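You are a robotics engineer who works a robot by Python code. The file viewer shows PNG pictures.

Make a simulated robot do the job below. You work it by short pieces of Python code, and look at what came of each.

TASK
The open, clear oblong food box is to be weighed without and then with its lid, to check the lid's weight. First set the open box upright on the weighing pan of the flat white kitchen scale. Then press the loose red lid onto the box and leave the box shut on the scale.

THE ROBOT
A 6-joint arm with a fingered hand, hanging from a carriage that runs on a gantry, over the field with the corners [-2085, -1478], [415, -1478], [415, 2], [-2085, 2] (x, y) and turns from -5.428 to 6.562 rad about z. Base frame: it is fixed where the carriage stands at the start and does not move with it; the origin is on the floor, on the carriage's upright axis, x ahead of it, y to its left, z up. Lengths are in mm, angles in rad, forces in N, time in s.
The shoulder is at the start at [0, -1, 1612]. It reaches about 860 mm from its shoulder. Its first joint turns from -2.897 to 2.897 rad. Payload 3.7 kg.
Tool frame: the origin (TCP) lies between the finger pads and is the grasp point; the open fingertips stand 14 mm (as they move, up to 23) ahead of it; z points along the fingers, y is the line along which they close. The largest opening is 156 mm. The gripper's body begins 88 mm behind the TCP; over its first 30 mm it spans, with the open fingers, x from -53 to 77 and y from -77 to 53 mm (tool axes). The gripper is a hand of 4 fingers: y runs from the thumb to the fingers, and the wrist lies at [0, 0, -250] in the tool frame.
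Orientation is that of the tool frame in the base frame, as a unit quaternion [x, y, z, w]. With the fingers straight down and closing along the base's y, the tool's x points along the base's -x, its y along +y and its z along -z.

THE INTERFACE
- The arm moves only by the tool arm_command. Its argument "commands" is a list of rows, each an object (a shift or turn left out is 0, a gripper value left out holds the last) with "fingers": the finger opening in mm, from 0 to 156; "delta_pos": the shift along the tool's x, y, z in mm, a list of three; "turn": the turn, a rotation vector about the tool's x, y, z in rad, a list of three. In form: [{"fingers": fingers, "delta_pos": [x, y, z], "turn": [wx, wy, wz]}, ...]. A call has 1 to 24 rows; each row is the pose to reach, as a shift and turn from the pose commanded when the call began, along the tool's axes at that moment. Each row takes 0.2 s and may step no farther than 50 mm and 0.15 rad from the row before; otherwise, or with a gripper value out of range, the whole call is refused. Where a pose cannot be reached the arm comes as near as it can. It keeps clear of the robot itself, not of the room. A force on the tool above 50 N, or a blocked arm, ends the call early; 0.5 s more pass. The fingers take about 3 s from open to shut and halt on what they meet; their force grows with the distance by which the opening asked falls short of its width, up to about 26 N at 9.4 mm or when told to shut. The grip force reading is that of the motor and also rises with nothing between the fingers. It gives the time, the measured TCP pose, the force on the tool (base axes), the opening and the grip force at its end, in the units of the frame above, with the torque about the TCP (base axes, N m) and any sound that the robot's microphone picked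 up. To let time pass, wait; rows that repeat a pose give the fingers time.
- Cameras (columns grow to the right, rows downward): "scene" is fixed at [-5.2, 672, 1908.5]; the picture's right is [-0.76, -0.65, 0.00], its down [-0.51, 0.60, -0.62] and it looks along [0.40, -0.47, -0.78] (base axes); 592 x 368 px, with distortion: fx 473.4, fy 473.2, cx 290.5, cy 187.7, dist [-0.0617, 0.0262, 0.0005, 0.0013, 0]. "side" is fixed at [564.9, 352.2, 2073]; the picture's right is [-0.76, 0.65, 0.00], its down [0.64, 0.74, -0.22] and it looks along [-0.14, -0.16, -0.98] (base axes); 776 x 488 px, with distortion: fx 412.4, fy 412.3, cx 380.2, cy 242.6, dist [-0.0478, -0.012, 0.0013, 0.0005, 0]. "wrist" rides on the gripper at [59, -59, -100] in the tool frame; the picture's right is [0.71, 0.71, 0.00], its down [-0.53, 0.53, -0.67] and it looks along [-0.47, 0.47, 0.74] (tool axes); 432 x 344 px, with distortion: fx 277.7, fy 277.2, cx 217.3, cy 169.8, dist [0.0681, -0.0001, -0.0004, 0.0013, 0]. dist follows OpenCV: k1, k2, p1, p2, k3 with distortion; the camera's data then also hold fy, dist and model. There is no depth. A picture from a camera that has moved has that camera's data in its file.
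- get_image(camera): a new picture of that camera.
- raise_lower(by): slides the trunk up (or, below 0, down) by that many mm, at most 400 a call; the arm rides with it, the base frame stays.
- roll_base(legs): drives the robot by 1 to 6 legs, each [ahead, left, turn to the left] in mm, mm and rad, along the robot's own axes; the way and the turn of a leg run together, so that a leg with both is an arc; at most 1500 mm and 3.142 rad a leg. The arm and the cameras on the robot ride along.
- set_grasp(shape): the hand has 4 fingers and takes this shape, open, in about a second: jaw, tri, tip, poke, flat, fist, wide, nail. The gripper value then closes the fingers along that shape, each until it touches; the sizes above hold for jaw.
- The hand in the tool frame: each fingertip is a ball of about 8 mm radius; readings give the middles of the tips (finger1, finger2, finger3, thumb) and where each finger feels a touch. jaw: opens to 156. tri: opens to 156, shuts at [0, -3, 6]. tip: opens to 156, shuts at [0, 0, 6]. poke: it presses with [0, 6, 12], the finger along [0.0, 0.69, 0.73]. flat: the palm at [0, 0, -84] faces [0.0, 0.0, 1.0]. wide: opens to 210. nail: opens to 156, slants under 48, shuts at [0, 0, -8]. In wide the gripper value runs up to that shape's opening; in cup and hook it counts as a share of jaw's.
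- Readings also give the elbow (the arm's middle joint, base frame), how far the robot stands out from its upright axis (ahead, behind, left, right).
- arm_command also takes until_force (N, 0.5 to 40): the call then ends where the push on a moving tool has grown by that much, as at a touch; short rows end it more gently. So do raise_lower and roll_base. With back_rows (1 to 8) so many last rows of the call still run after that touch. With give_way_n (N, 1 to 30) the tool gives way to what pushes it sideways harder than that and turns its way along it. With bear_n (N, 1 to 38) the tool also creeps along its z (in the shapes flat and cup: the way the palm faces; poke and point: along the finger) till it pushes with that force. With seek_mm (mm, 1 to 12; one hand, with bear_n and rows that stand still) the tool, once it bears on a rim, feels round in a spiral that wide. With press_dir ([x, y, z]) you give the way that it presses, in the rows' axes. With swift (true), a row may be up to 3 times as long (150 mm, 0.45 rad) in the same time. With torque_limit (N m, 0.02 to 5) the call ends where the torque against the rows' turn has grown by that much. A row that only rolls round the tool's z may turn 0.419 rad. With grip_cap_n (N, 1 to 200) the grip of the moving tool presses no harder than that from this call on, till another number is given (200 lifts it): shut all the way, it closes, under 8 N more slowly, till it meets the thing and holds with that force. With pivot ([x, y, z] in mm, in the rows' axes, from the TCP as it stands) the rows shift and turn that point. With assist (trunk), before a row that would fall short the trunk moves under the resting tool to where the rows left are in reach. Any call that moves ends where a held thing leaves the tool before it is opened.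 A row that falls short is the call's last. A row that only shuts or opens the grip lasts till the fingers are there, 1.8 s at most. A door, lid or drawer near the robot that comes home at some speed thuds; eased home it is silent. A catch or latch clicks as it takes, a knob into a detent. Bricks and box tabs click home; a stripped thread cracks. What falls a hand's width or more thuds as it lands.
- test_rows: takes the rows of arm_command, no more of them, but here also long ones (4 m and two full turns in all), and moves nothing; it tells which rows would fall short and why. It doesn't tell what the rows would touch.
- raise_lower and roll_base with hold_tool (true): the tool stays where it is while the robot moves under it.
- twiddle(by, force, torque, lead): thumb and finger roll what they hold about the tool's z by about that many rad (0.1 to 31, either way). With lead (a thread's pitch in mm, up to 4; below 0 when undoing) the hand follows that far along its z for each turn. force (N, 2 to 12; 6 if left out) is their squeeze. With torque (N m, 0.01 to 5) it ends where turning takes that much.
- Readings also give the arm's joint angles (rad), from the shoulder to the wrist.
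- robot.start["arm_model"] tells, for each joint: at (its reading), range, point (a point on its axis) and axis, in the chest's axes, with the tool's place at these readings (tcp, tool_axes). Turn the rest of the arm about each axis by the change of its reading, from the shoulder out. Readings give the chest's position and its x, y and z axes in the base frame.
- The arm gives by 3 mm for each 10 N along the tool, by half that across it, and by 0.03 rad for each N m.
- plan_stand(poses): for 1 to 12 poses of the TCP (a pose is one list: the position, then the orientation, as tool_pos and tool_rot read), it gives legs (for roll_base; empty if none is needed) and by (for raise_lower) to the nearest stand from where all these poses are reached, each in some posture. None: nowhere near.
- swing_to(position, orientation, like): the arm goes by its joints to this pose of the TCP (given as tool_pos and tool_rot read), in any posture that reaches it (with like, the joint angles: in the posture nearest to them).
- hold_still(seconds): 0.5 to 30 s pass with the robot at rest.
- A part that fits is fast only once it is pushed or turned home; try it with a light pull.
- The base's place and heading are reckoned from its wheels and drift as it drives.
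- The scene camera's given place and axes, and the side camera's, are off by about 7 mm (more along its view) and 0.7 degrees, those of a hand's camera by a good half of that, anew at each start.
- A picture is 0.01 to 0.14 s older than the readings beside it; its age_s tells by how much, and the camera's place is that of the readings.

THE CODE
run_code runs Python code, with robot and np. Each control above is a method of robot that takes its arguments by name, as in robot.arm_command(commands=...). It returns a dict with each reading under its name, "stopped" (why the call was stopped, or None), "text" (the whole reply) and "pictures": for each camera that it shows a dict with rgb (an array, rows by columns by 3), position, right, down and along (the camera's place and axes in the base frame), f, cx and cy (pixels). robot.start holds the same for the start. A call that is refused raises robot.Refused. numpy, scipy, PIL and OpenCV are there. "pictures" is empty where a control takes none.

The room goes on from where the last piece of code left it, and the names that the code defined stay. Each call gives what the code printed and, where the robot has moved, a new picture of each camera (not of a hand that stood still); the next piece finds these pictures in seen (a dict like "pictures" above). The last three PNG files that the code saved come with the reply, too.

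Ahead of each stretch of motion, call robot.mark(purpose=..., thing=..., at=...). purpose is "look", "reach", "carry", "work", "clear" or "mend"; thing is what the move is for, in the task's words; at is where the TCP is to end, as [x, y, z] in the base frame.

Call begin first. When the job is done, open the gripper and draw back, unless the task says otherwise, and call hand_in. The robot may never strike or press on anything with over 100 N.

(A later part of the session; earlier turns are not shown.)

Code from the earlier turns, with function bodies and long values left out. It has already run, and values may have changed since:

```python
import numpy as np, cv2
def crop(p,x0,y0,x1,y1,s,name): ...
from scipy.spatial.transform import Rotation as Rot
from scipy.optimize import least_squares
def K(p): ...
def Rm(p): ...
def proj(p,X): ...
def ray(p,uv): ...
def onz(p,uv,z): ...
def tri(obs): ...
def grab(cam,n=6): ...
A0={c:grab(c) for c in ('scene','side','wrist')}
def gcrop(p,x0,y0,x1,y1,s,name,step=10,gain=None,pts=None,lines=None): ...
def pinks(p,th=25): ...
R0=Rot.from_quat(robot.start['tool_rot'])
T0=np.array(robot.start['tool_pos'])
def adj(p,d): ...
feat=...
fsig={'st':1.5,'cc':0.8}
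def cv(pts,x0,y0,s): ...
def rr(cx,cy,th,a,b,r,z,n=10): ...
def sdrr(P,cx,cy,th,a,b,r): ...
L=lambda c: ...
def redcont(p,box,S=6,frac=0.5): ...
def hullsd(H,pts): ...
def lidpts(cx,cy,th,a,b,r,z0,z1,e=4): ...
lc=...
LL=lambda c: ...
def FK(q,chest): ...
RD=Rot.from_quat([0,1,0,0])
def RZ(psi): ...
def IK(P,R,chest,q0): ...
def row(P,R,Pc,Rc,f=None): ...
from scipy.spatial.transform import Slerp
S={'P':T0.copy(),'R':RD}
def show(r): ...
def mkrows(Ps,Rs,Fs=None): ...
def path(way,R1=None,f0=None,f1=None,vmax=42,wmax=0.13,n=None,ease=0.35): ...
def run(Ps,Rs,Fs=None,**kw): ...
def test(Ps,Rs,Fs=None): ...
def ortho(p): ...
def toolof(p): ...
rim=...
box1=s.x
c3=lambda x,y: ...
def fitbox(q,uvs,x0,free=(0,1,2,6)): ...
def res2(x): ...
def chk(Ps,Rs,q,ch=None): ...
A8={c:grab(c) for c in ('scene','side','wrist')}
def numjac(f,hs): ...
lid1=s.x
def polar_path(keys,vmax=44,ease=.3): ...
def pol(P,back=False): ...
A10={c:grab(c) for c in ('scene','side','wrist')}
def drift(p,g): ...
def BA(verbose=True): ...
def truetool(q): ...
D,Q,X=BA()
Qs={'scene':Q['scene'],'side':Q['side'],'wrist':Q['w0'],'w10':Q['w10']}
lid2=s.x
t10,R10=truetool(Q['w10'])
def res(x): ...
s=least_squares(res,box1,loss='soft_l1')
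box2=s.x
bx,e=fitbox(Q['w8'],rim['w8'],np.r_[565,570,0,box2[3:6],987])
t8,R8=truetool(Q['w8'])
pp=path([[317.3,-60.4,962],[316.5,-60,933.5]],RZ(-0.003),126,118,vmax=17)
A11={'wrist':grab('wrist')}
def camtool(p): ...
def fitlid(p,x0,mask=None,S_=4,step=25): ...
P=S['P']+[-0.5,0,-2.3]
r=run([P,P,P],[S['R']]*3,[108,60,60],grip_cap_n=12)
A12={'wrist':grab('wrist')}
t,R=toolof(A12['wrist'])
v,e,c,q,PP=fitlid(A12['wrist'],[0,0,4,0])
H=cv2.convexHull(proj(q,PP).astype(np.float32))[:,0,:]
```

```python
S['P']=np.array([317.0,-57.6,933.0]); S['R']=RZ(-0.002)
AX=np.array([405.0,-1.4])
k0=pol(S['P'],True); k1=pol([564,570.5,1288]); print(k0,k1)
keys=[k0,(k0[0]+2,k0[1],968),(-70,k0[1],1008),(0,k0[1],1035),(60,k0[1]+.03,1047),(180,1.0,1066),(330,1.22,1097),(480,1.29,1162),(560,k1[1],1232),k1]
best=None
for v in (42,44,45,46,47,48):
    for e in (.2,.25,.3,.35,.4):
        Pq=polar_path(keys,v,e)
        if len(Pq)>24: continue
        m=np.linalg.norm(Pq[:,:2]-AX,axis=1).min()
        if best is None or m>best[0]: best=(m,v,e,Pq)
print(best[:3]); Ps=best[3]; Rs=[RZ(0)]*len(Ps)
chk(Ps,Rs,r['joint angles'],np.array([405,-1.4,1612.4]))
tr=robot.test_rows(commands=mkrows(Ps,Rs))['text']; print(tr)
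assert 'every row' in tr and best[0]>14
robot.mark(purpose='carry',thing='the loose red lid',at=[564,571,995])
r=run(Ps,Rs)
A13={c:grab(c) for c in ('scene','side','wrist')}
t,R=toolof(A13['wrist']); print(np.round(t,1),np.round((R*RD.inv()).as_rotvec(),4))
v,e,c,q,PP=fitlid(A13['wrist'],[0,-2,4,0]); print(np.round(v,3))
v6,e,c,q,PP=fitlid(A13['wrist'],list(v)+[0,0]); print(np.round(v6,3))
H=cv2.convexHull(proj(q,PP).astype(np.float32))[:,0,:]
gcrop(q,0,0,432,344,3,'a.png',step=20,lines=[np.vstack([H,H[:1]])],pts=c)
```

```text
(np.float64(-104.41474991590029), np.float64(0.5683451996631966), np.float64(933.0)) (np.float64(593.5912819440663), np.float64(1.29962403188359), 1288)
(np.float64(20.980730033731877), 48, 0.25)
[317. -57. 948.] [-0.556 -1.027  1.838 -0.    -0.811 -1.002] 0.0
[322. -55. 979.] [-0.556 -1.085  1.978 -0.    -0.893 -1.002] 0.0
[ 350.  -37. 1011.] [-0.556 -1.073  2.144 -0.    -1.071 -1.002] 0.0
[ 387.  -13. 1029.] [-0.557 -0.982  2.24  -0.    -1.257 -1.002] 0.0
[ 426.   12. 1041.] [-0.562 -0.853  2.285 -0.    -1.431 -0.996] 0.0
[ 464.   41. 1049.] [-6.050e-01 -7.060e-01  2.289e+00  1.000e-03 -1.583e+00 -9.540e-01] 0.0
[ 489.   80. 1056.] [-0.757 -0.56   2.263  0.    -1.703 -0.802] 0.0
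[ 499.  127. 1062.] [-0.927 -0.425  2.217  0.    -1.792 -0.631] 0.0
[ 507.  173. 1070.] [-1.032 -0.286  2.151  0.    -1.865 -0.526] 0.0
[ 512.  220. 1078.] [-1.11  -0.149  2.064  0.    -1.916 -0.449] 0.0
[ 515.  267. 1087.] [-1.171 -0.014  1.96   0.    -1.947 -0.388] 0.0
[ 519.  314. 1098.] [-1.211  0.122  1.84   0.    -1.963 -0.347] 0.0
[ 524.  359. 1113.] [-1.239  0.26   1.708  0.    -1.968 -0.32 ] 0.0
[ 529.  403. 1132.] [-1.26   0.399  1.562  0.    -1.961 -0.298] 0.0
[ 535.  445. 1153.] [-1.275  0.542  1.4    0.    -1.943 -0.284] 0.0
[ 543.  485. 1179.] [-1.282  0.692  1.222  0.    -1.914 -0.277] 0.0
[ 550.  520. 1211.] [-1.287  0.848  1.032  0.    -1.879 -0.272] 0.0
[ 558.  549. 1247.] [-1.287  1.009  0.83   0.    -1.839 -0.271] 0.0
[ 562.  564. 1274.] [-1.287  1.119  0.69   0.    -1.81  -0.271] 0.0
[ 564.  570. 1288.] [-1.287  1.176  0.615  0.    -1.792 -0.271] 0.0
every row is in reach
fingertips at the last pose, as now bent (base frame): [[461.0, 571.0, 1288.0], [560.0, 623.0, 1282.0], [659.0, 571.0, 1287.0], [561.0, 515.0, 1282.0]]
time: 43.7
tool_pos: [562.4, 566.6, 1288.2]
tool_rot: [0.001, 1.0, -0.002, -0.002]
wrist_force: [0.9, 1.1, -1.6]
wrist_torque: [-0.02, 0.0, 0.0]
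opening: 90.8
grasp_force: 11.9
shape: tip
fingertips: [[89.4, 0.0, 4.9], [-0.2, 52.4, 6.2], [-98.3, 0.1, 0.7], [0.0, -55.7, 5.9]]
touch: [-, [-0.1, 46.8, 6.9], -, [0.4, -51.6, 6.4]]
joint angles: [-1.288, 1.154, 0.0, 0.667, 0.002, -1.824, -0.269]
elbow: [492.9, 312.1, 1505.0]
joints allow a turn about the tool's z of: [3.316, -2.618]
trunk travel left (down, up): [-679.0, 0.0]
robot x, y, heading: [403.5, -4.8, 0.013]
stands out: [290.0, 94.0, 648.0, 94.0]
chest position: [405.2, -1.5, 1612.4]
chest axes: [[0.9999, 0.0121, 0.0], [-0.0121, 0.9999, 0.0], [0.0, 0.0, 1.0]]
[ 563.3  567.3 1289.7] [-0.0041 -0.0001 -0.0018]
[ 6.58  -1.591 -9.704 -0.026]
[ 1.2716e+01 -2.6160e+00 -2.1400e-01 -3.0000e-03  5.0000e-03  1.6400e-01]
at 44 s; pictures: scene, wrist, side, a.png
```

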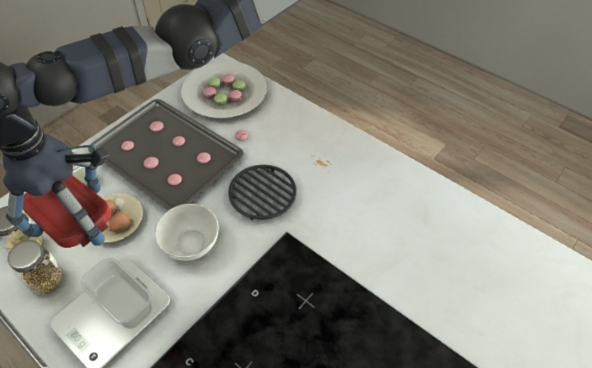

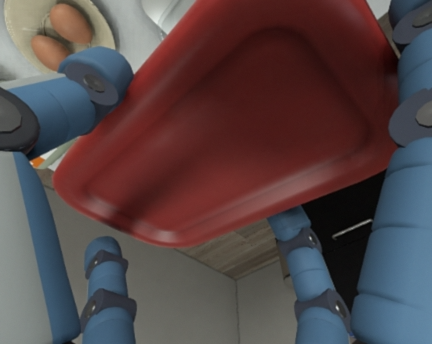

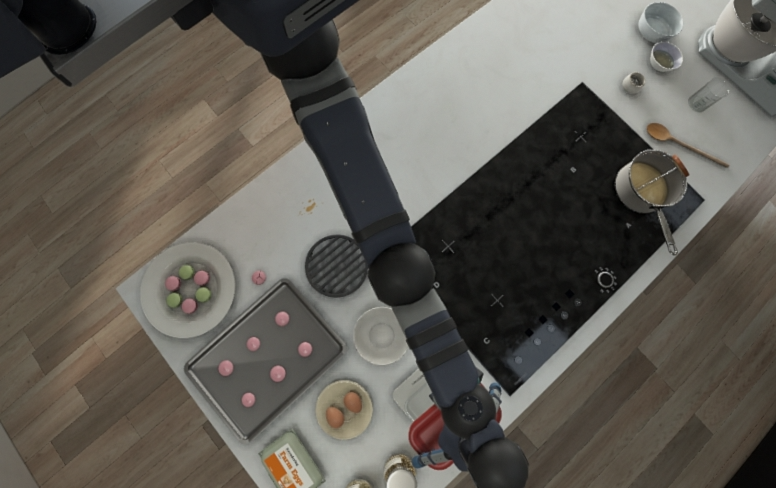

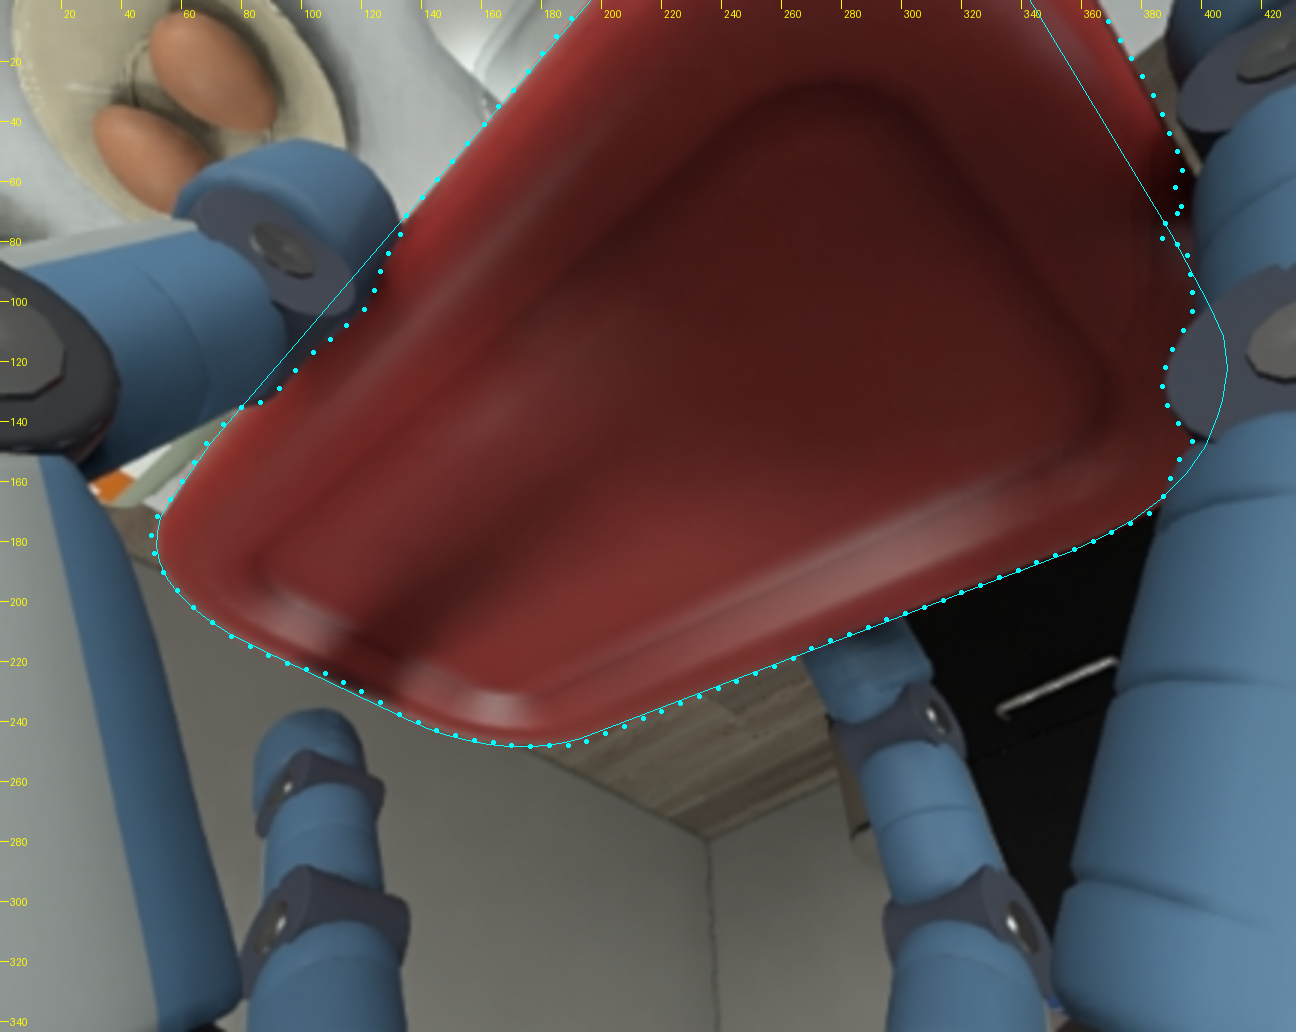

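```python
def mask13(c):
    u,v_=c[:,0],c[:,1]
    occ1=(u>78)&(u<136)&(v_>68)&(v_<140)
    occ2=(u>380)&(v_>45)&(v_<168)
    return ~(occ1|occ2)
v6,e,c,q,PP=fitlid(A13['wrist'],[0,-2.6,4,0,0,0.25],mask=mask13); print(np.round(v6,3),np.round(e,1))
H=cv2.convexHull(proj(q,PP).astype(np.float32))[:,0,:]
gcrop(q,0,0,432,344,3,'a.png',step=20,lines=[np.vstack([H,H[:1]])],pts=c)
qs=adj(A13['scene'],D['scene']); t13,R13=toolof(A13['wrist'])
W=PP+np.array([563,567,1289])
H=cv2.convexHull(proj(qs,W).astype(np.float32))[:,0,:]
gcrop(qs,0,140,140,270,8,'b.png',step=10,lines=[np.vstack([H,H[:1]])])
B=grab('wrist',2); print(fitlid(B,v6,mask=mask13)[0].round(3))
print(robot.get_image(camera='wrist').keys())
```

```text
[ 8.478e+00 -2.646e+00  1.325e+00 -8.000e-03 -7.000e-03  1.490e-01] [ 0.6  0.5  0.3  0.  -0.3 -0.1 -0.4 -0.3 -0.5 -0.6 -0.7  0.1  0.5  0.3
  0.2 -0.   0.9  1.9  1.4  0.2 -0.3 -0.2 -0.3  0.4  0.4  0.7  0.3 -0.6
 -1.8 -2.  -1.6 -1.1 -0.1 -0.2 -0.2 -0.5 -0.2 -0.5 -0.4 -0.1 -0.1  0.6
  1.   0.9  0.8  0.7  0.7  0.6  0.6  0.5  0.5  0.2  0.3  0.  -0.7 -0.8
 -0.6 -0.4 -0.5 -0.1  0.3  0.3 -0.   0.2 -0.1  0.  -0.  -0.1  0.3  0.
 -0.3 -0.3 -0.3 -0.8  0.1  0.5  0.4  0.1 -0.2 -0.4]
[ 8.434e+00 -2.640e+00  1.308e+00 -8.000e-03 -7.000e-03  1.480e-01]
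dict_keys(['stopped', 'text', 'taken', 'pictures'])
at 44 s; pictures: a.png, b.png
```

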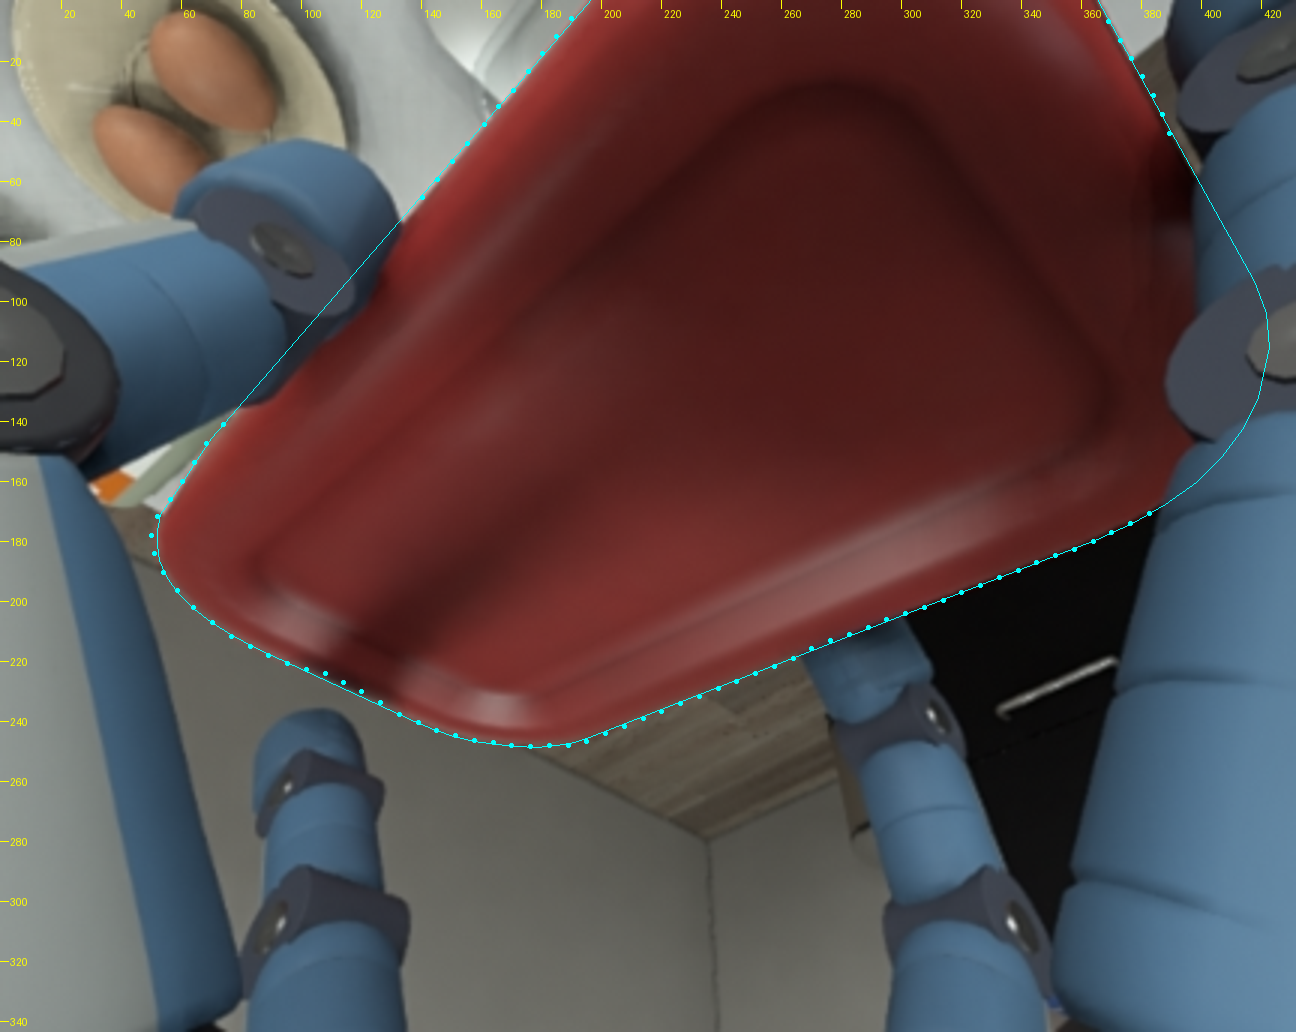

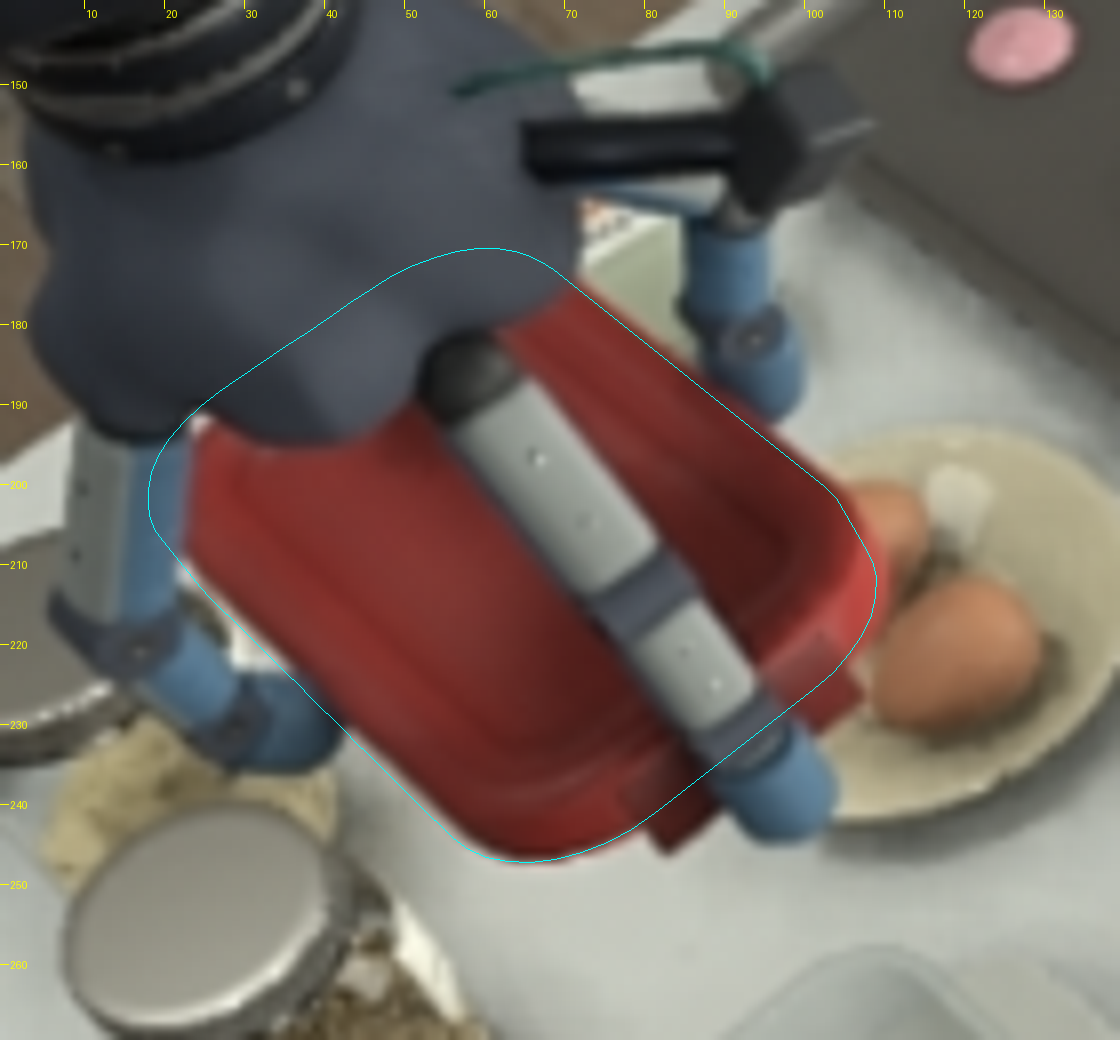

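```python
def lidmodel(m):
    a,b,r_,h,ex,ez,tp=m   # half length, half width, corner, height, edge rounding (across, up), taper of the skirt
    L=[rr(0,0,0,a,b,r_,-h,n=14)]
    for t in np.radians([0,20,40,60,90]):
        d=tp+ex*(1-np.cos(t)); L.append(rr(0,0,0,a-d,b-d,r_-d,-ez*(1-np.sin(t)),n=14))
    return np.vstack(L)
def pose(P,v):
    v=np.r_[v,np.zeros(6-len(v))]; return Rot.from_rotvec([v[4],v[5],v[3]]).apply(P)+v[:3]
def cont(p,mask=None,step=25):
    c=redcont(p,(0,0,432,344),S=4,frac=.42)[::step]; c=c[(c[:,1]>2)&(c[:,0]<429)&(c[:,0]>2)]
    return c if mask is None else c[mask(c)]
def mask12(c):
    u,v_=c[:,0],c[:,1]
    return ~(((u>78)&(u<136)&(v_>68)&(v_<140))|((u>398)&(v_>48)&(v_<148)))
c11=cont(A11['wrist']); c12=cont(A12['wrist'],mask12); c13=cont(A13['wrist'],mask13); qt=camtool(A11['wrist'])
def res(x):
    m=x[:7]; P=lidmodel(m); W=pose(P,x[7:11]); R=[hullsd(proj(Qs[c],W),lc[c])*(1 if c in('scene','side') else .7) for c in lc]
    R+=[.5*hullsd(proj(qt,pose(P,x[11:15])),c11),.5*hullsd(proj(qt,pose(P,x[15:19])),c12),.5*hullsd(proj(qt,pose(P,x[19:25])),c13)]
    R+=[[(x[17]-x[13]-2.2)/.5,(x[9]-x[13]-935.3)/1.0,(m[4]-5)/3,(m[5]-5)/3,m[6]/1.5]]
    return np.concatenate(R)
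x0=np.r_[84.2,48,29,19,4,4,0, 316.5,-60,938,0, -.9,-.2,2.2,0, -.3,-2.7,4.2,0, 8,-2.6,1.3,0,0,.15]
hs=[.1]*7+[.1,.1,.1,.001]*3+[.1,.1,.1,.001,.001,.001]
s=least_squares(res,x0,loss='soft_l1',x_scale=hs,jac=numjac(res,hs),max_nfev=25)
np.set_printoptions(suppress=True)
lm=s.x[:7]; print('model',lm.round(2),'\nworld',s.x[7:11].round(3),'\nA11',s.x[11:15].round(3),'\nA12',s.x[15:19].round(3),'\nA13',s.x[19:].round(3),np.std(s.fun))
v12=s.x[15:19]; v13=s.x[19:]
tp=t13+R13.apply(r['fingertips'])
print(proj(qs,tp))
Wl=pose(lidmodel(lm),v13)+t13
H=cv2.convexHull(proj(qs,Wl).astype(np.float32))[:,0,:]
gcrop(qs,0,160,125,260,10,'b.png',step=10,lines=[np.vstack([H,H[:1]])],pts=proj(qs,tp))
qd=adj(A13['side'],D['side']); H=cv2.convexHull(proj(qd,Wl).astype(np.float32))[:,0,:]
gcrop(qd,395,370,520,488,9,'c.png',step=10,lines=[np.vstack([H,H[:1]])],pts=proj(qd,tp))
```

```text
model [83.88 47.87 29.19 18.31  3.54  3.09 -0.48] 
world [316.541 -59.999 936.887  -0.004] 
A11 [-0.685 -0.25   1.521 -0.001] 
A12 [-0.035 -2.728  3.551 -0.002] 
A13 [ 8.537 -2.709  0.735 -0.005 -0.008  0.15 ] 0.2460138241528575
[[ 94.24198129 238.11398305]
 [ 34.41447471 228.69922908]
 [ 29.31712772 176.35911593]
 [ 90.383908   187.75688514]]
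at 44 s; pictures: b.png, c.png
```

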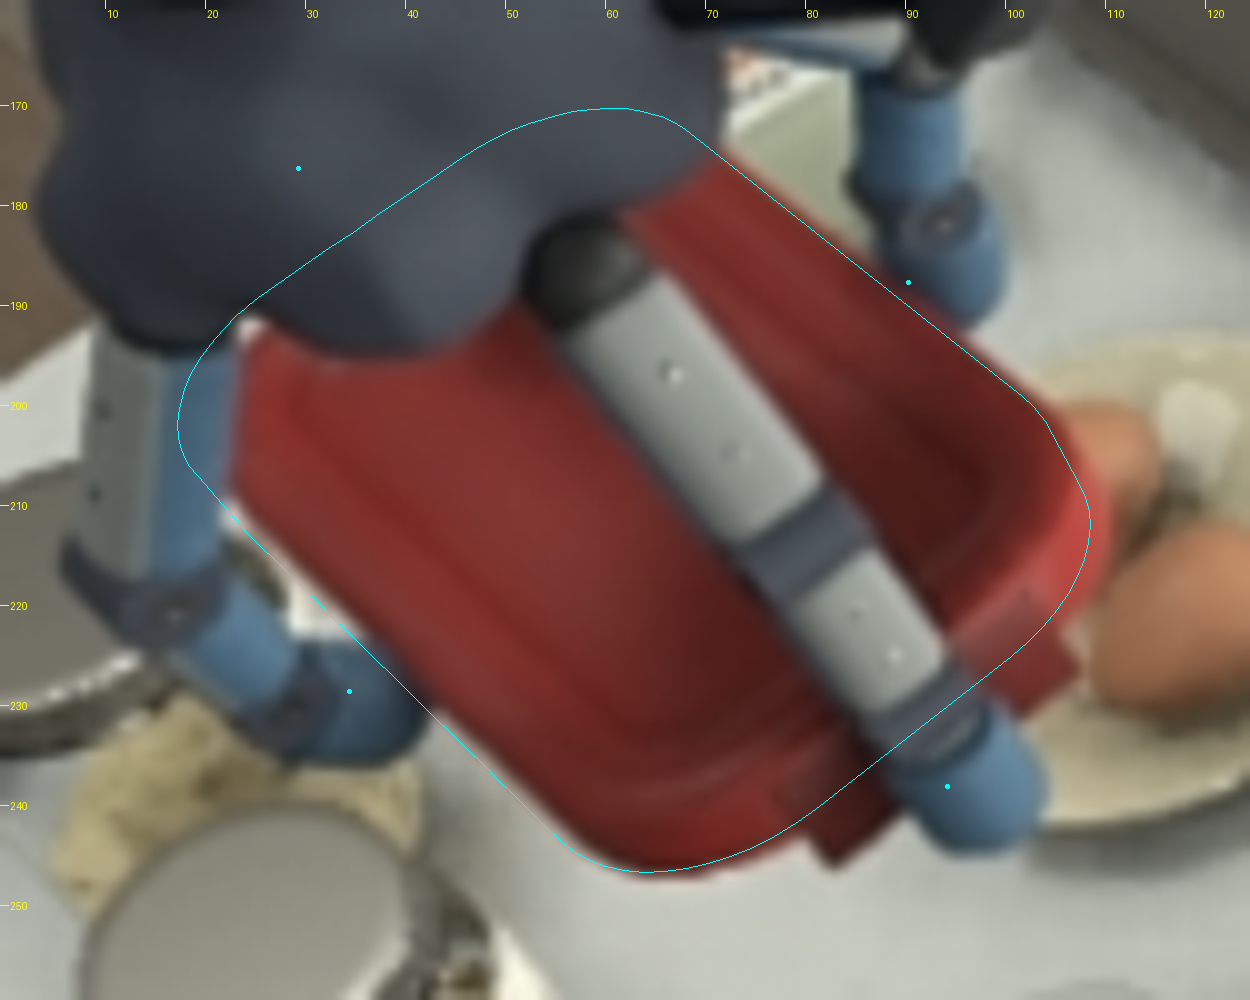

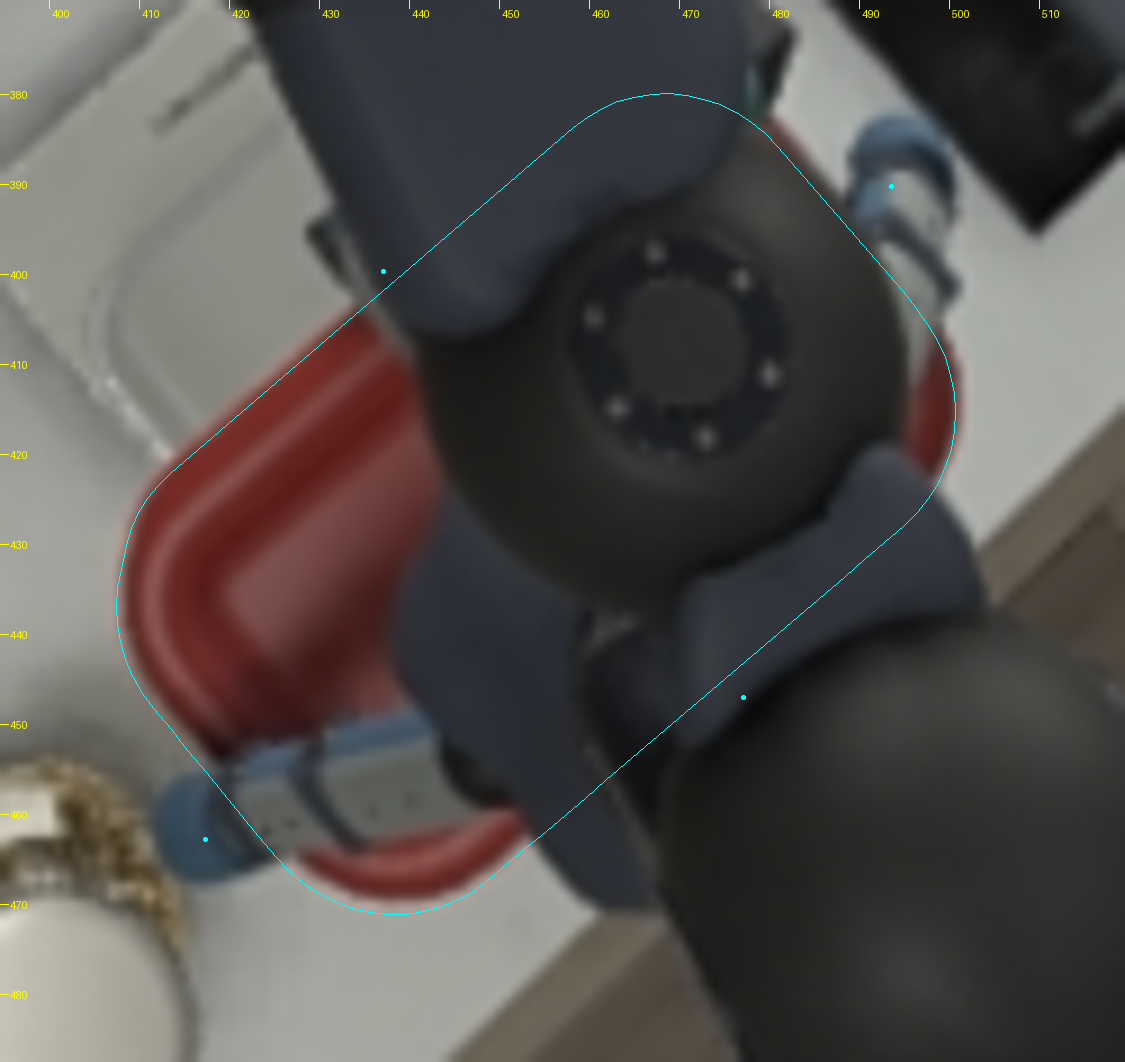

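```python
# tab corners in the lid's frame
Rl=Rot.from_rotvec([v13[4],v13[5],v13[3]]); Ol=v13[:3]+t13
for uv in ((83-1.3,246-.3),(107.3-1.3,226-.3),(101.7-1.3,218.5-.3)):
    d=Rl.inv().apply(ray(qs,uv)); o=Rl.inv().apply(qs['position']-Ol); print('tab',np.round(o+d*(-85-o[0])/d[0],1))
q8t=camtool(A8['wrist']); b8,e=fitbox(q8t,rim['w8'],np.r_[0,0,0,box2[3:6],7]); print('box in tool frame at w8',b8.round(3))
CH=np.array([405.2,-1.5,1612.4])
Rt=Rl.inv()*RZ(0)
for z in (1250,1270,1289,1305,1320,1340):
    chk([np.array([555.5,571.5,z])],[Rt],r['joint angles'],CH)
for fr in (.25,.5,.75):
    chk([np.array([563-7.5*fr,567+4.5*fr,1289+16*fr])],[Rot.from_rotvec(-fr*Rl.as_rotvec())*RZ(0)],r['joint angles'],CH)
```

```text
tab [-85.   22.5 -26.9]
tab [-85.  -25.  -25.4]
tab [-85.  -23.9  -5.3]
box in tool frame at w8 [ 0.48  -1.149  0.002 81.053 45.666 26.835  7.162]
[ 556.  572. 1250.] [-1.274  1.08   0.704 -0.688 -1.764  0.383] 12.76
[ 556.  572. 1270.] [-1.28   1.128  0.666 -0.68  -1.782  0.38 ] 6.89
[ 556.  572. 1289.] [-1.285  1.175  0.628 -0.666 -1.798  0.37 ] 2.02
[ 556.  572. 1305.] [-1.3    1.17   0.693 -0.535 -1.855  0.25 ] 0.0
[ 556.  572. 1320.] [-1.308  1.172  0.744 -0.455 -1.903  0.174] 0.0
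[ 556.  572. 1340.] [-1.315  1.191  0.778 -0.396 -1.952  0.119] 0.0
[ 561.  568. 1293.] [-1.29   1.143  0.708 -0.134 -1.842 -0.141] 0.0
[ 559.  569. 1297.] [-1.293  1.143  0.723 -0.261 -1.852 -0.018] 0.0
[ 557.  570. 1301.] [-1.297  1.151  0.72  -0.39  -1.857  0.108] 0.0
at 44 s; pictures: none, as the robot has not moved
```

```python
S['P']=np.array([562.9,567.0,1289.0]); S['R']=Rot.from_rotvec([-0.002,0,-0.0018])*RD
off=Rl.inv().apply(v13[:3]); print(off)
BOX=np.array([564.0,569.0])
tgt=np.r_[BOX-off[:2],1335]
n=5; ss=[.12,.36,.64,.88,1]
Ps=[S['P']+(tgt-S['P'])*np.array([s_,s_,min(1,s_*1.15)]) for s_ in ss]
sl=Slerp([0,1],Rot.concatenate([S['R'],Rt])); Rs=[sl(s_) for s_ in ss]
tr=robot.test_rows(commands=mkrows(Ps,Rs))['text']; print(tr)
assert 'every row' in tr
robot.mark(purpose='mend',thing='the loose red lid',at=[float(tgt[0]),float(tgt[1]),1335])
r=run(Ps,Rs)
A14={'wrist':grab('wrist',3)}
t,R=toolof(A14['wrist']); print(np.round(t,1),np.round((R*RD.inv()).as_rotvec(),4))
def fitlid2(p,x0,mask):
    c=cont(p,mask); P=lidmodel(lm); f=lambda v:hullsd(proj(qt,pose(P,v)),c); hs=[.1,.1,.1,.001,.001,.001][:len(x0)]
    s=least_squares(f,x0,loss='cauchy',x_scale=hs,jac=numjac(f,hs)); return s.x,np.std(s.fun)
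print(fitlid2(A14['wrist'],v13,mask13))
```

```text
[ 8.34604545 -2.67505841  1.98655524]
every row is in reach
fingertips at the last pose, as now bent (base frame): [[465.0, 575.0, 1316.0], [554.0, 628.0, 1329.0], [650.0, 576.0, 1348.0], [554.0, 520.0, 1328.0]]
time: 45.1
tool_pos: [553.8, 576.4, 1333.8]
tool_rot: [-0.001, 0.997, 0.006, 0.077]
wrist_force: [0.1, 0.6, -0.7]
wrist_torque: [0.0, -0.01, -0.01]
opening: 90.8
grasp_force: 12.5
shape: tip
fingertips: [[89.4, 0.0, 4.9], [-0.2, 52.4, 6.2], [-98.9, 0.1, 1.2], [0.0, -55.7, 5.9]]
touch: [-, [-0.1, 47.0, 6.5], -, [0.1, -50.5, 6.0]]
joint angles: [-1.314, 1.199, 0.0, 0.738, -0.445, -1.918, 0.168]
elbow: [483.9, 319.7, 1519.4]
joints allow a turn about the tool's z of: [2.793, -3.142]
trunk travel left (down, up): [-679.0, 0.0]
robot x, y, heading: [403.6, -4.8, 0.013]
stands out: [290.0, 94.0, 655.0, 94.0]
chest position: [405.2, -1.5, 1612.4]
chest axes: [[0.9999, 0.0121, 0.0], [-0.0121, 0.9999, -0.0001], [0.0, 0.0001, 1.0]]
[ 554.   573.8 1335.3] [ 0.0109 -0.1537  0.0064]
(array([ 8.44628893, -2.66266282,  0.78290678, -0.00598776, -0.011329  ,
        0.15061648]), np.float64(0.4574264462957459))
at 45 s; pictures: scene, wrist, side
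```

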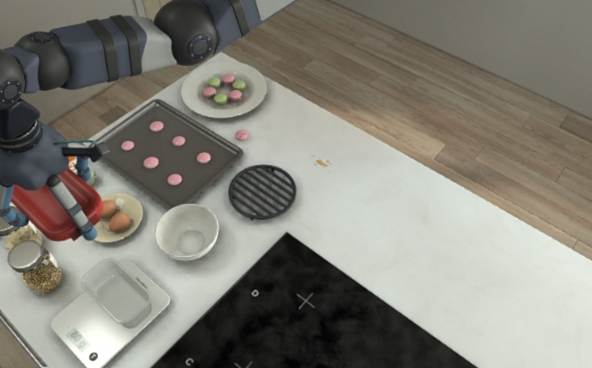

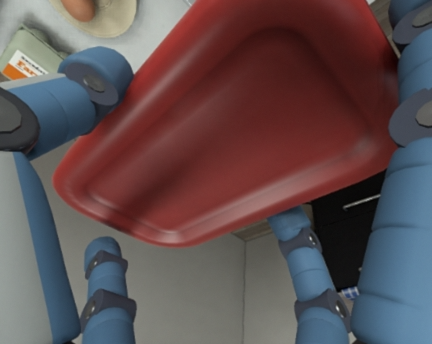

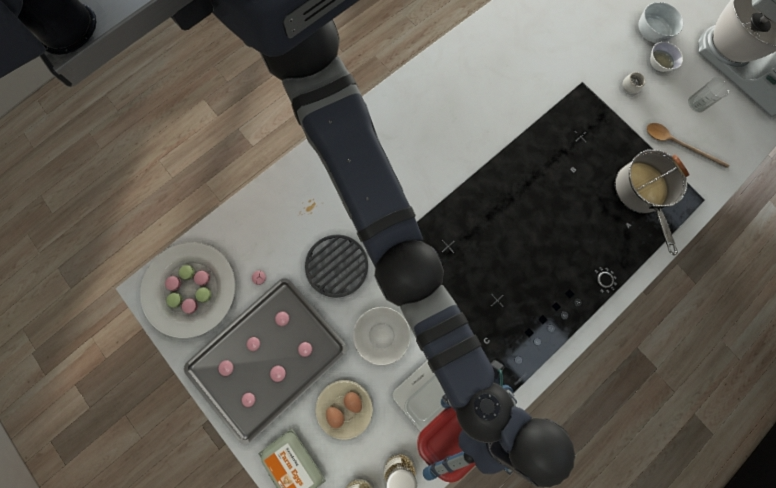

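```python
robot.mark(purpose='carry',thing='the loose red lid',at=[float(tgt[0]),float(tgt[1]),995])
r=robot.raise_lower(by=-312); show(r)
A15={c:grab(c) for c in ('scene','side','wrist')}
t,R=toolof(A15['wrist']); print(np.round(t,1),np.round((R*RD.inv()).as_rotvec(),4))
v15,_=fitlid2(A15['wrist'],v13,mask13); print(v15.round(3))
gcrop(A15['wrist'],0,0,432,344,3,'a.png',step=20)
gcrop(A15['scene'],60,235,175,345,9,'b.png')
gcrop(A10['scene'],60,235,175,345,9,'c.png',gain=(110,230))
```

```text
time: 49.5
tool_pos: [553.2, 574.3, 1023.1]
tool_rot: [-0.001, 0.997, 0.006, 0.076]
wrist_force: [0.0, 0.2, -0.8]
wrist_torque: [-0.02, 0.0, 0.0]
opening: 90.8
grasp_force: 11.9
shape: tip
fingertips: [[89.4, 0.0, 4.9], [-0.2, 52.4, 6.2], [-98.9, 0.1, 1.2], [0.0, -55.7, 5.9]]
touch: [-, [0.1, 47.1, 5.6], -, [-1.2, -50.8, 5.7]]
joint angles: [-1.314, 1.201, 0.0, 0.737, -0.438, -1.92, 0.162]
elbow: [484.5, 320.2, 1210.7]
trunk travel left (down, up): [-367.0, 312.0]
robot x, y, heading: [403.5, -4.8, 0.013]
stands out: [290.0, 94.0, 656.0, 94.0]
chest position: [406.4, -0.6, 1300.8]
chest axes: [[0.9999, 0.0121, 0.0], [-0.0121, 0.9999, 0.0], [0.0, 0.0, 1.0]]
[ 554.5  575.8 1024.3] [ 0.0114 -0.1539  0.0052]
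[ 8.578 -2.565  0.612 -0.004 -0.01   0.153]
at 49 s; pictures: scene, wrist, side, a.png, b.png, c.png
```

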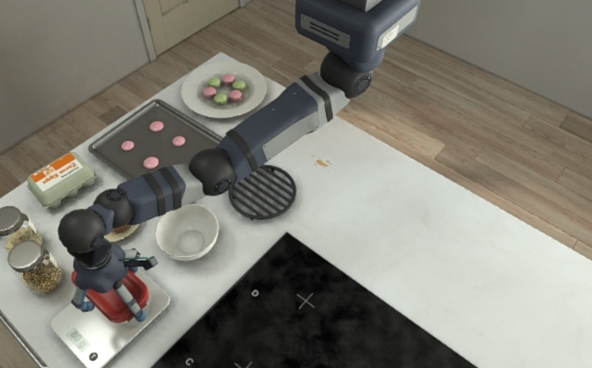

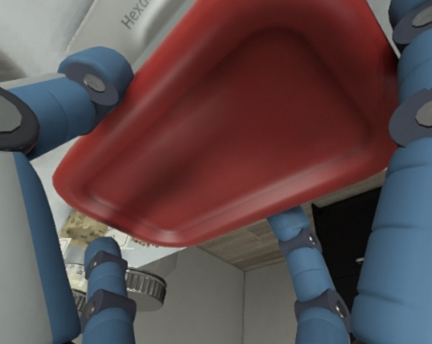

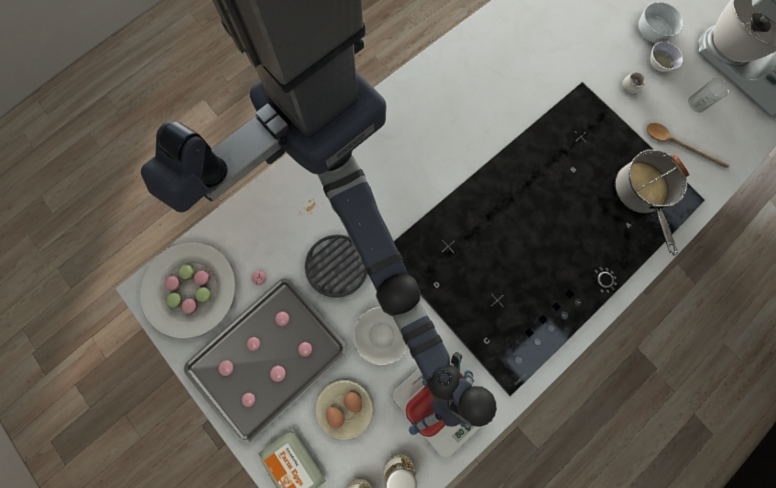

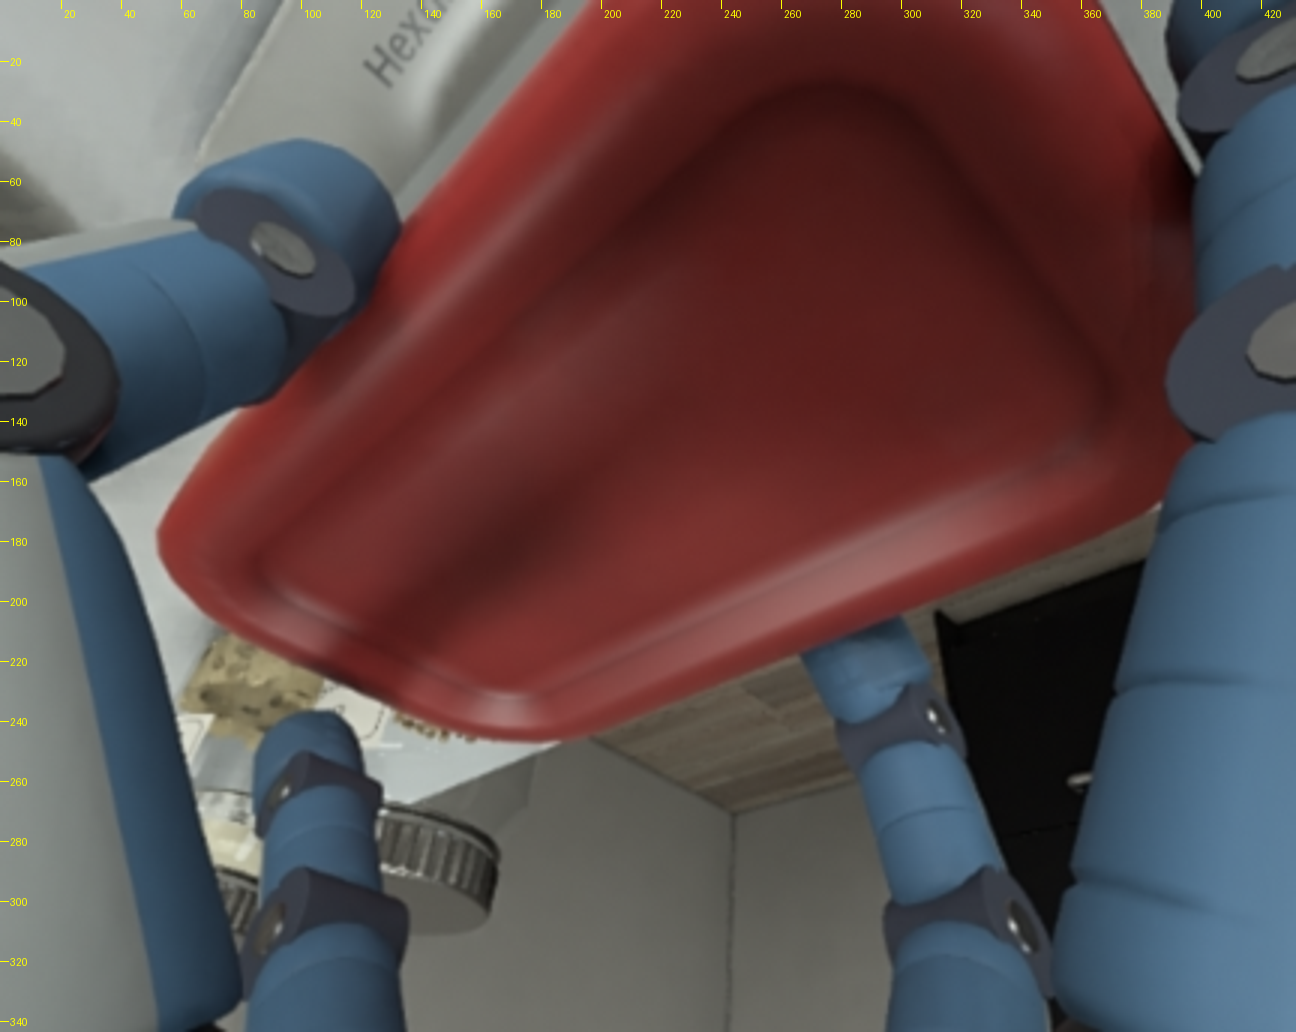

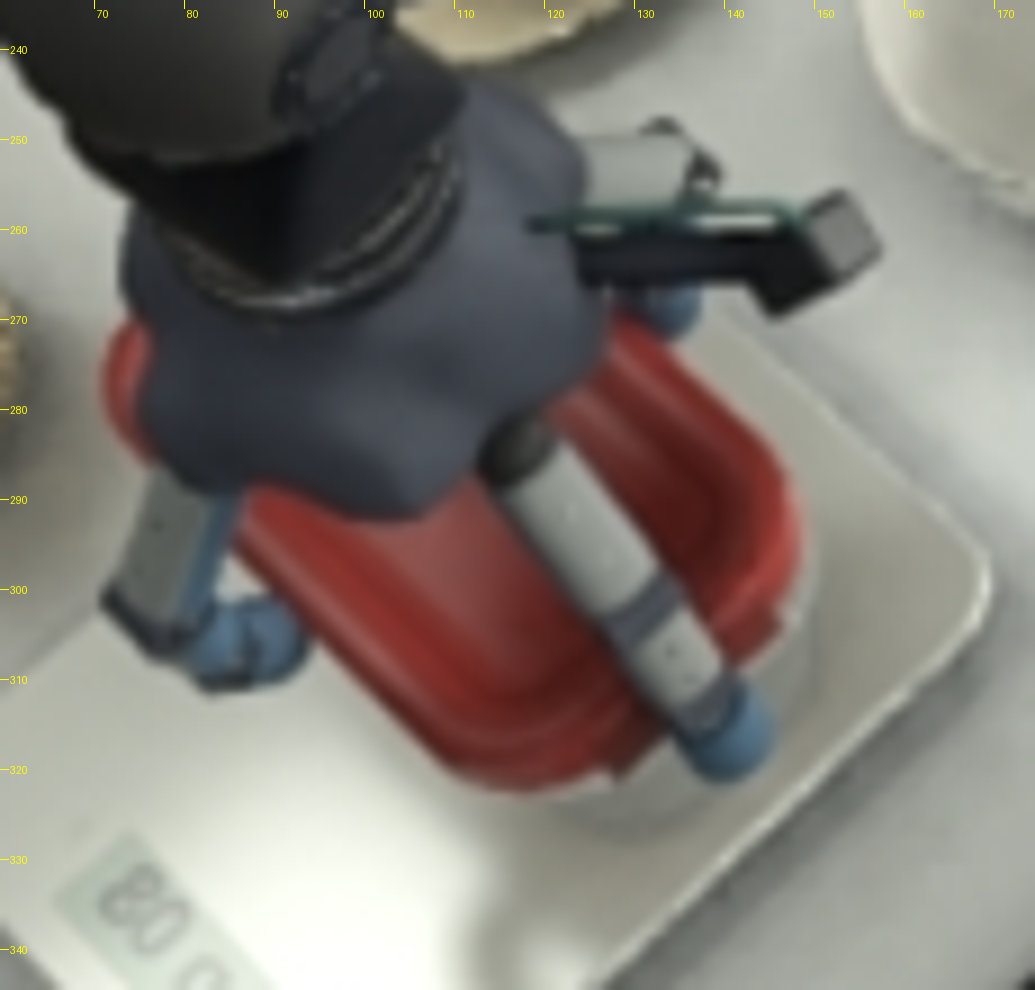

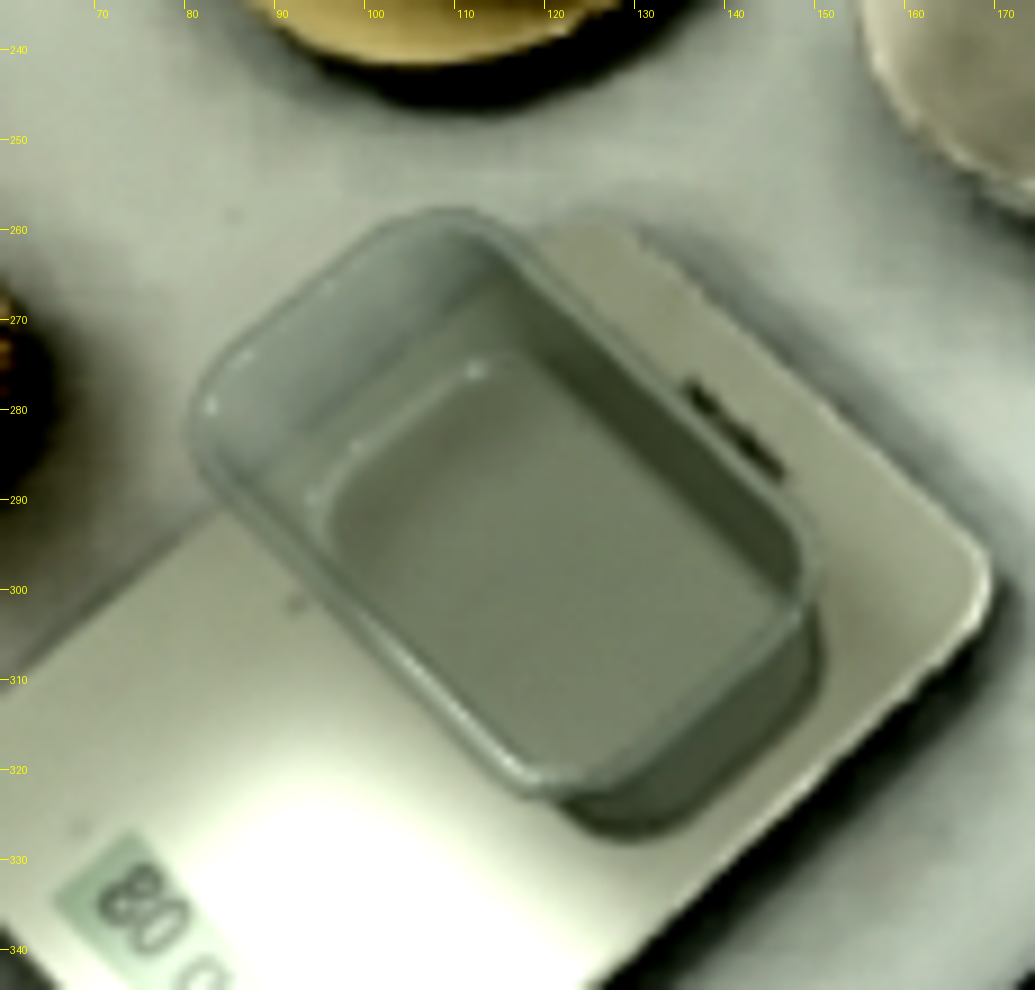

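```python
qs=adj(A15['scene'],D['scene']); qd=adj(A15['side'],D['side'])
rs=cv([(187,425),(200,378),(250,325),(330,255),(390,217),(450,206),(500,222),(560,275),(640,357),(720,440),(790,510),(820,570),(200,475),(260,540),(340,630),(420,715),(490,782),(540,801)],60,235,9)
bs,e=fitbox(qs,rs,np.r_[564,567,0,box2[3:6],986.5],(0,1,2)); print('box scene',bs.round(3),e)
t15,R15=toolof(A15['wrist'])
Rlw=R15*RD.inv()*Rot.from_rotvec([v15[4],v15[5],v15[3]]); Olw=t15+(R15*RD.inv()).apply(v15[:3]); print('lid by readings',Olw.round(1),Rlw.as_rotvec().round(4))
PL=Rlw.apply(lidmodel(lm))
def fitfixed(q,p,box,x0,thr=1.0):
    x0_,y0,x1,y1=box; S_=6
    a=p['rgb'][y0:y1,x0_:x1].astype(np.float32); m=a[...,0]-.5*(a[...,1]+a[...,2]); m=cv2.resize(m,None,fx=S_,fy=S_,interpolation=cv2.INTER_CUBIC)
    th=.42*np.median(m[m>30]); cs,_=cv2.findContours((m>th).astype(np.uint8),cv2.RETR_EXTERNAL,cv2.CHAIN_APPROX_NONE)
    c=np.vstack([k[:,0,:] for k in cs if len(k)>60]).astype(float)[::6]; c=(c+.5)/S_-.5+[x0_,y0]
    # keep points whose outside is bright (not hand)
    H=proj(q,PL+x0); cen=H.mean(0); g=p['rgb'].astype(float).mean(2); keep=[]
    for u,v_ in c:
        d=np.array([u,v_])-cen; d/=np.linalg.norm(d); o=np.round(np.array([u,v_])+2.5*d).astype(int); px=p['rgb'][o[1],o[0]].astype(float)
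        keep.append(g[o[1],o[0]]>115 and abs(px[2]-px[0])<22)
    c=c[np.array(keep)]; c=c[np.abs(hullsd(H,c))<3]
    f=lambda v:hullsd(proj(q,PL+np.r_[v[:2],x0[2]]),c)-v[2]
    s=least_squares(f,np.r_[x0[:2],0],loss='cauchy',f_scale=.4,jac=numjac(f,[.2,.2,.1])); return s.x,c,np.std(s.fun)
ls,c,e=fitfixed(qs,A15['scene'],(62,262,156,330),Olw); print('lid scene',ls.round(2),len(c),e)
H=cv2.convexHull(proj(qs,PL+np.r_[ls[:2],Olw[2]]).astype(np.float32))[:,0,:]
gcrop(qs,60,235,175,345,9,'b.png',lines=[np.vstack([H,H[:1]])],pts=c)
gcrop(A10['side'],395,355,480,440,12,'c.png',step=5,gain=(110,190))
gcrop(A15['wrist'],55,0,215,85,8,'a.png',step=10,gain=(60,200))
```

```text
box scene [563.975 566.71   -0.026  81.053  45.666  26.835 986.5  ] [-0.8 -0.4 -0.   1.6  0.7 -0.2 -0.8 -0.1 -0.5 -1.2 -1.2  1.9 -0.3 -0.4
  0.1 -0.2 -0.9  0. ]
lid by readings [ 562.9  573.3 1026.2] [ 0.0016 -0.0013  0.0018]
lid scene [560.91 570.02   0.55] 95 0.48030529992924154
at 49 s; pictures: b.png, c.png, a.png
```

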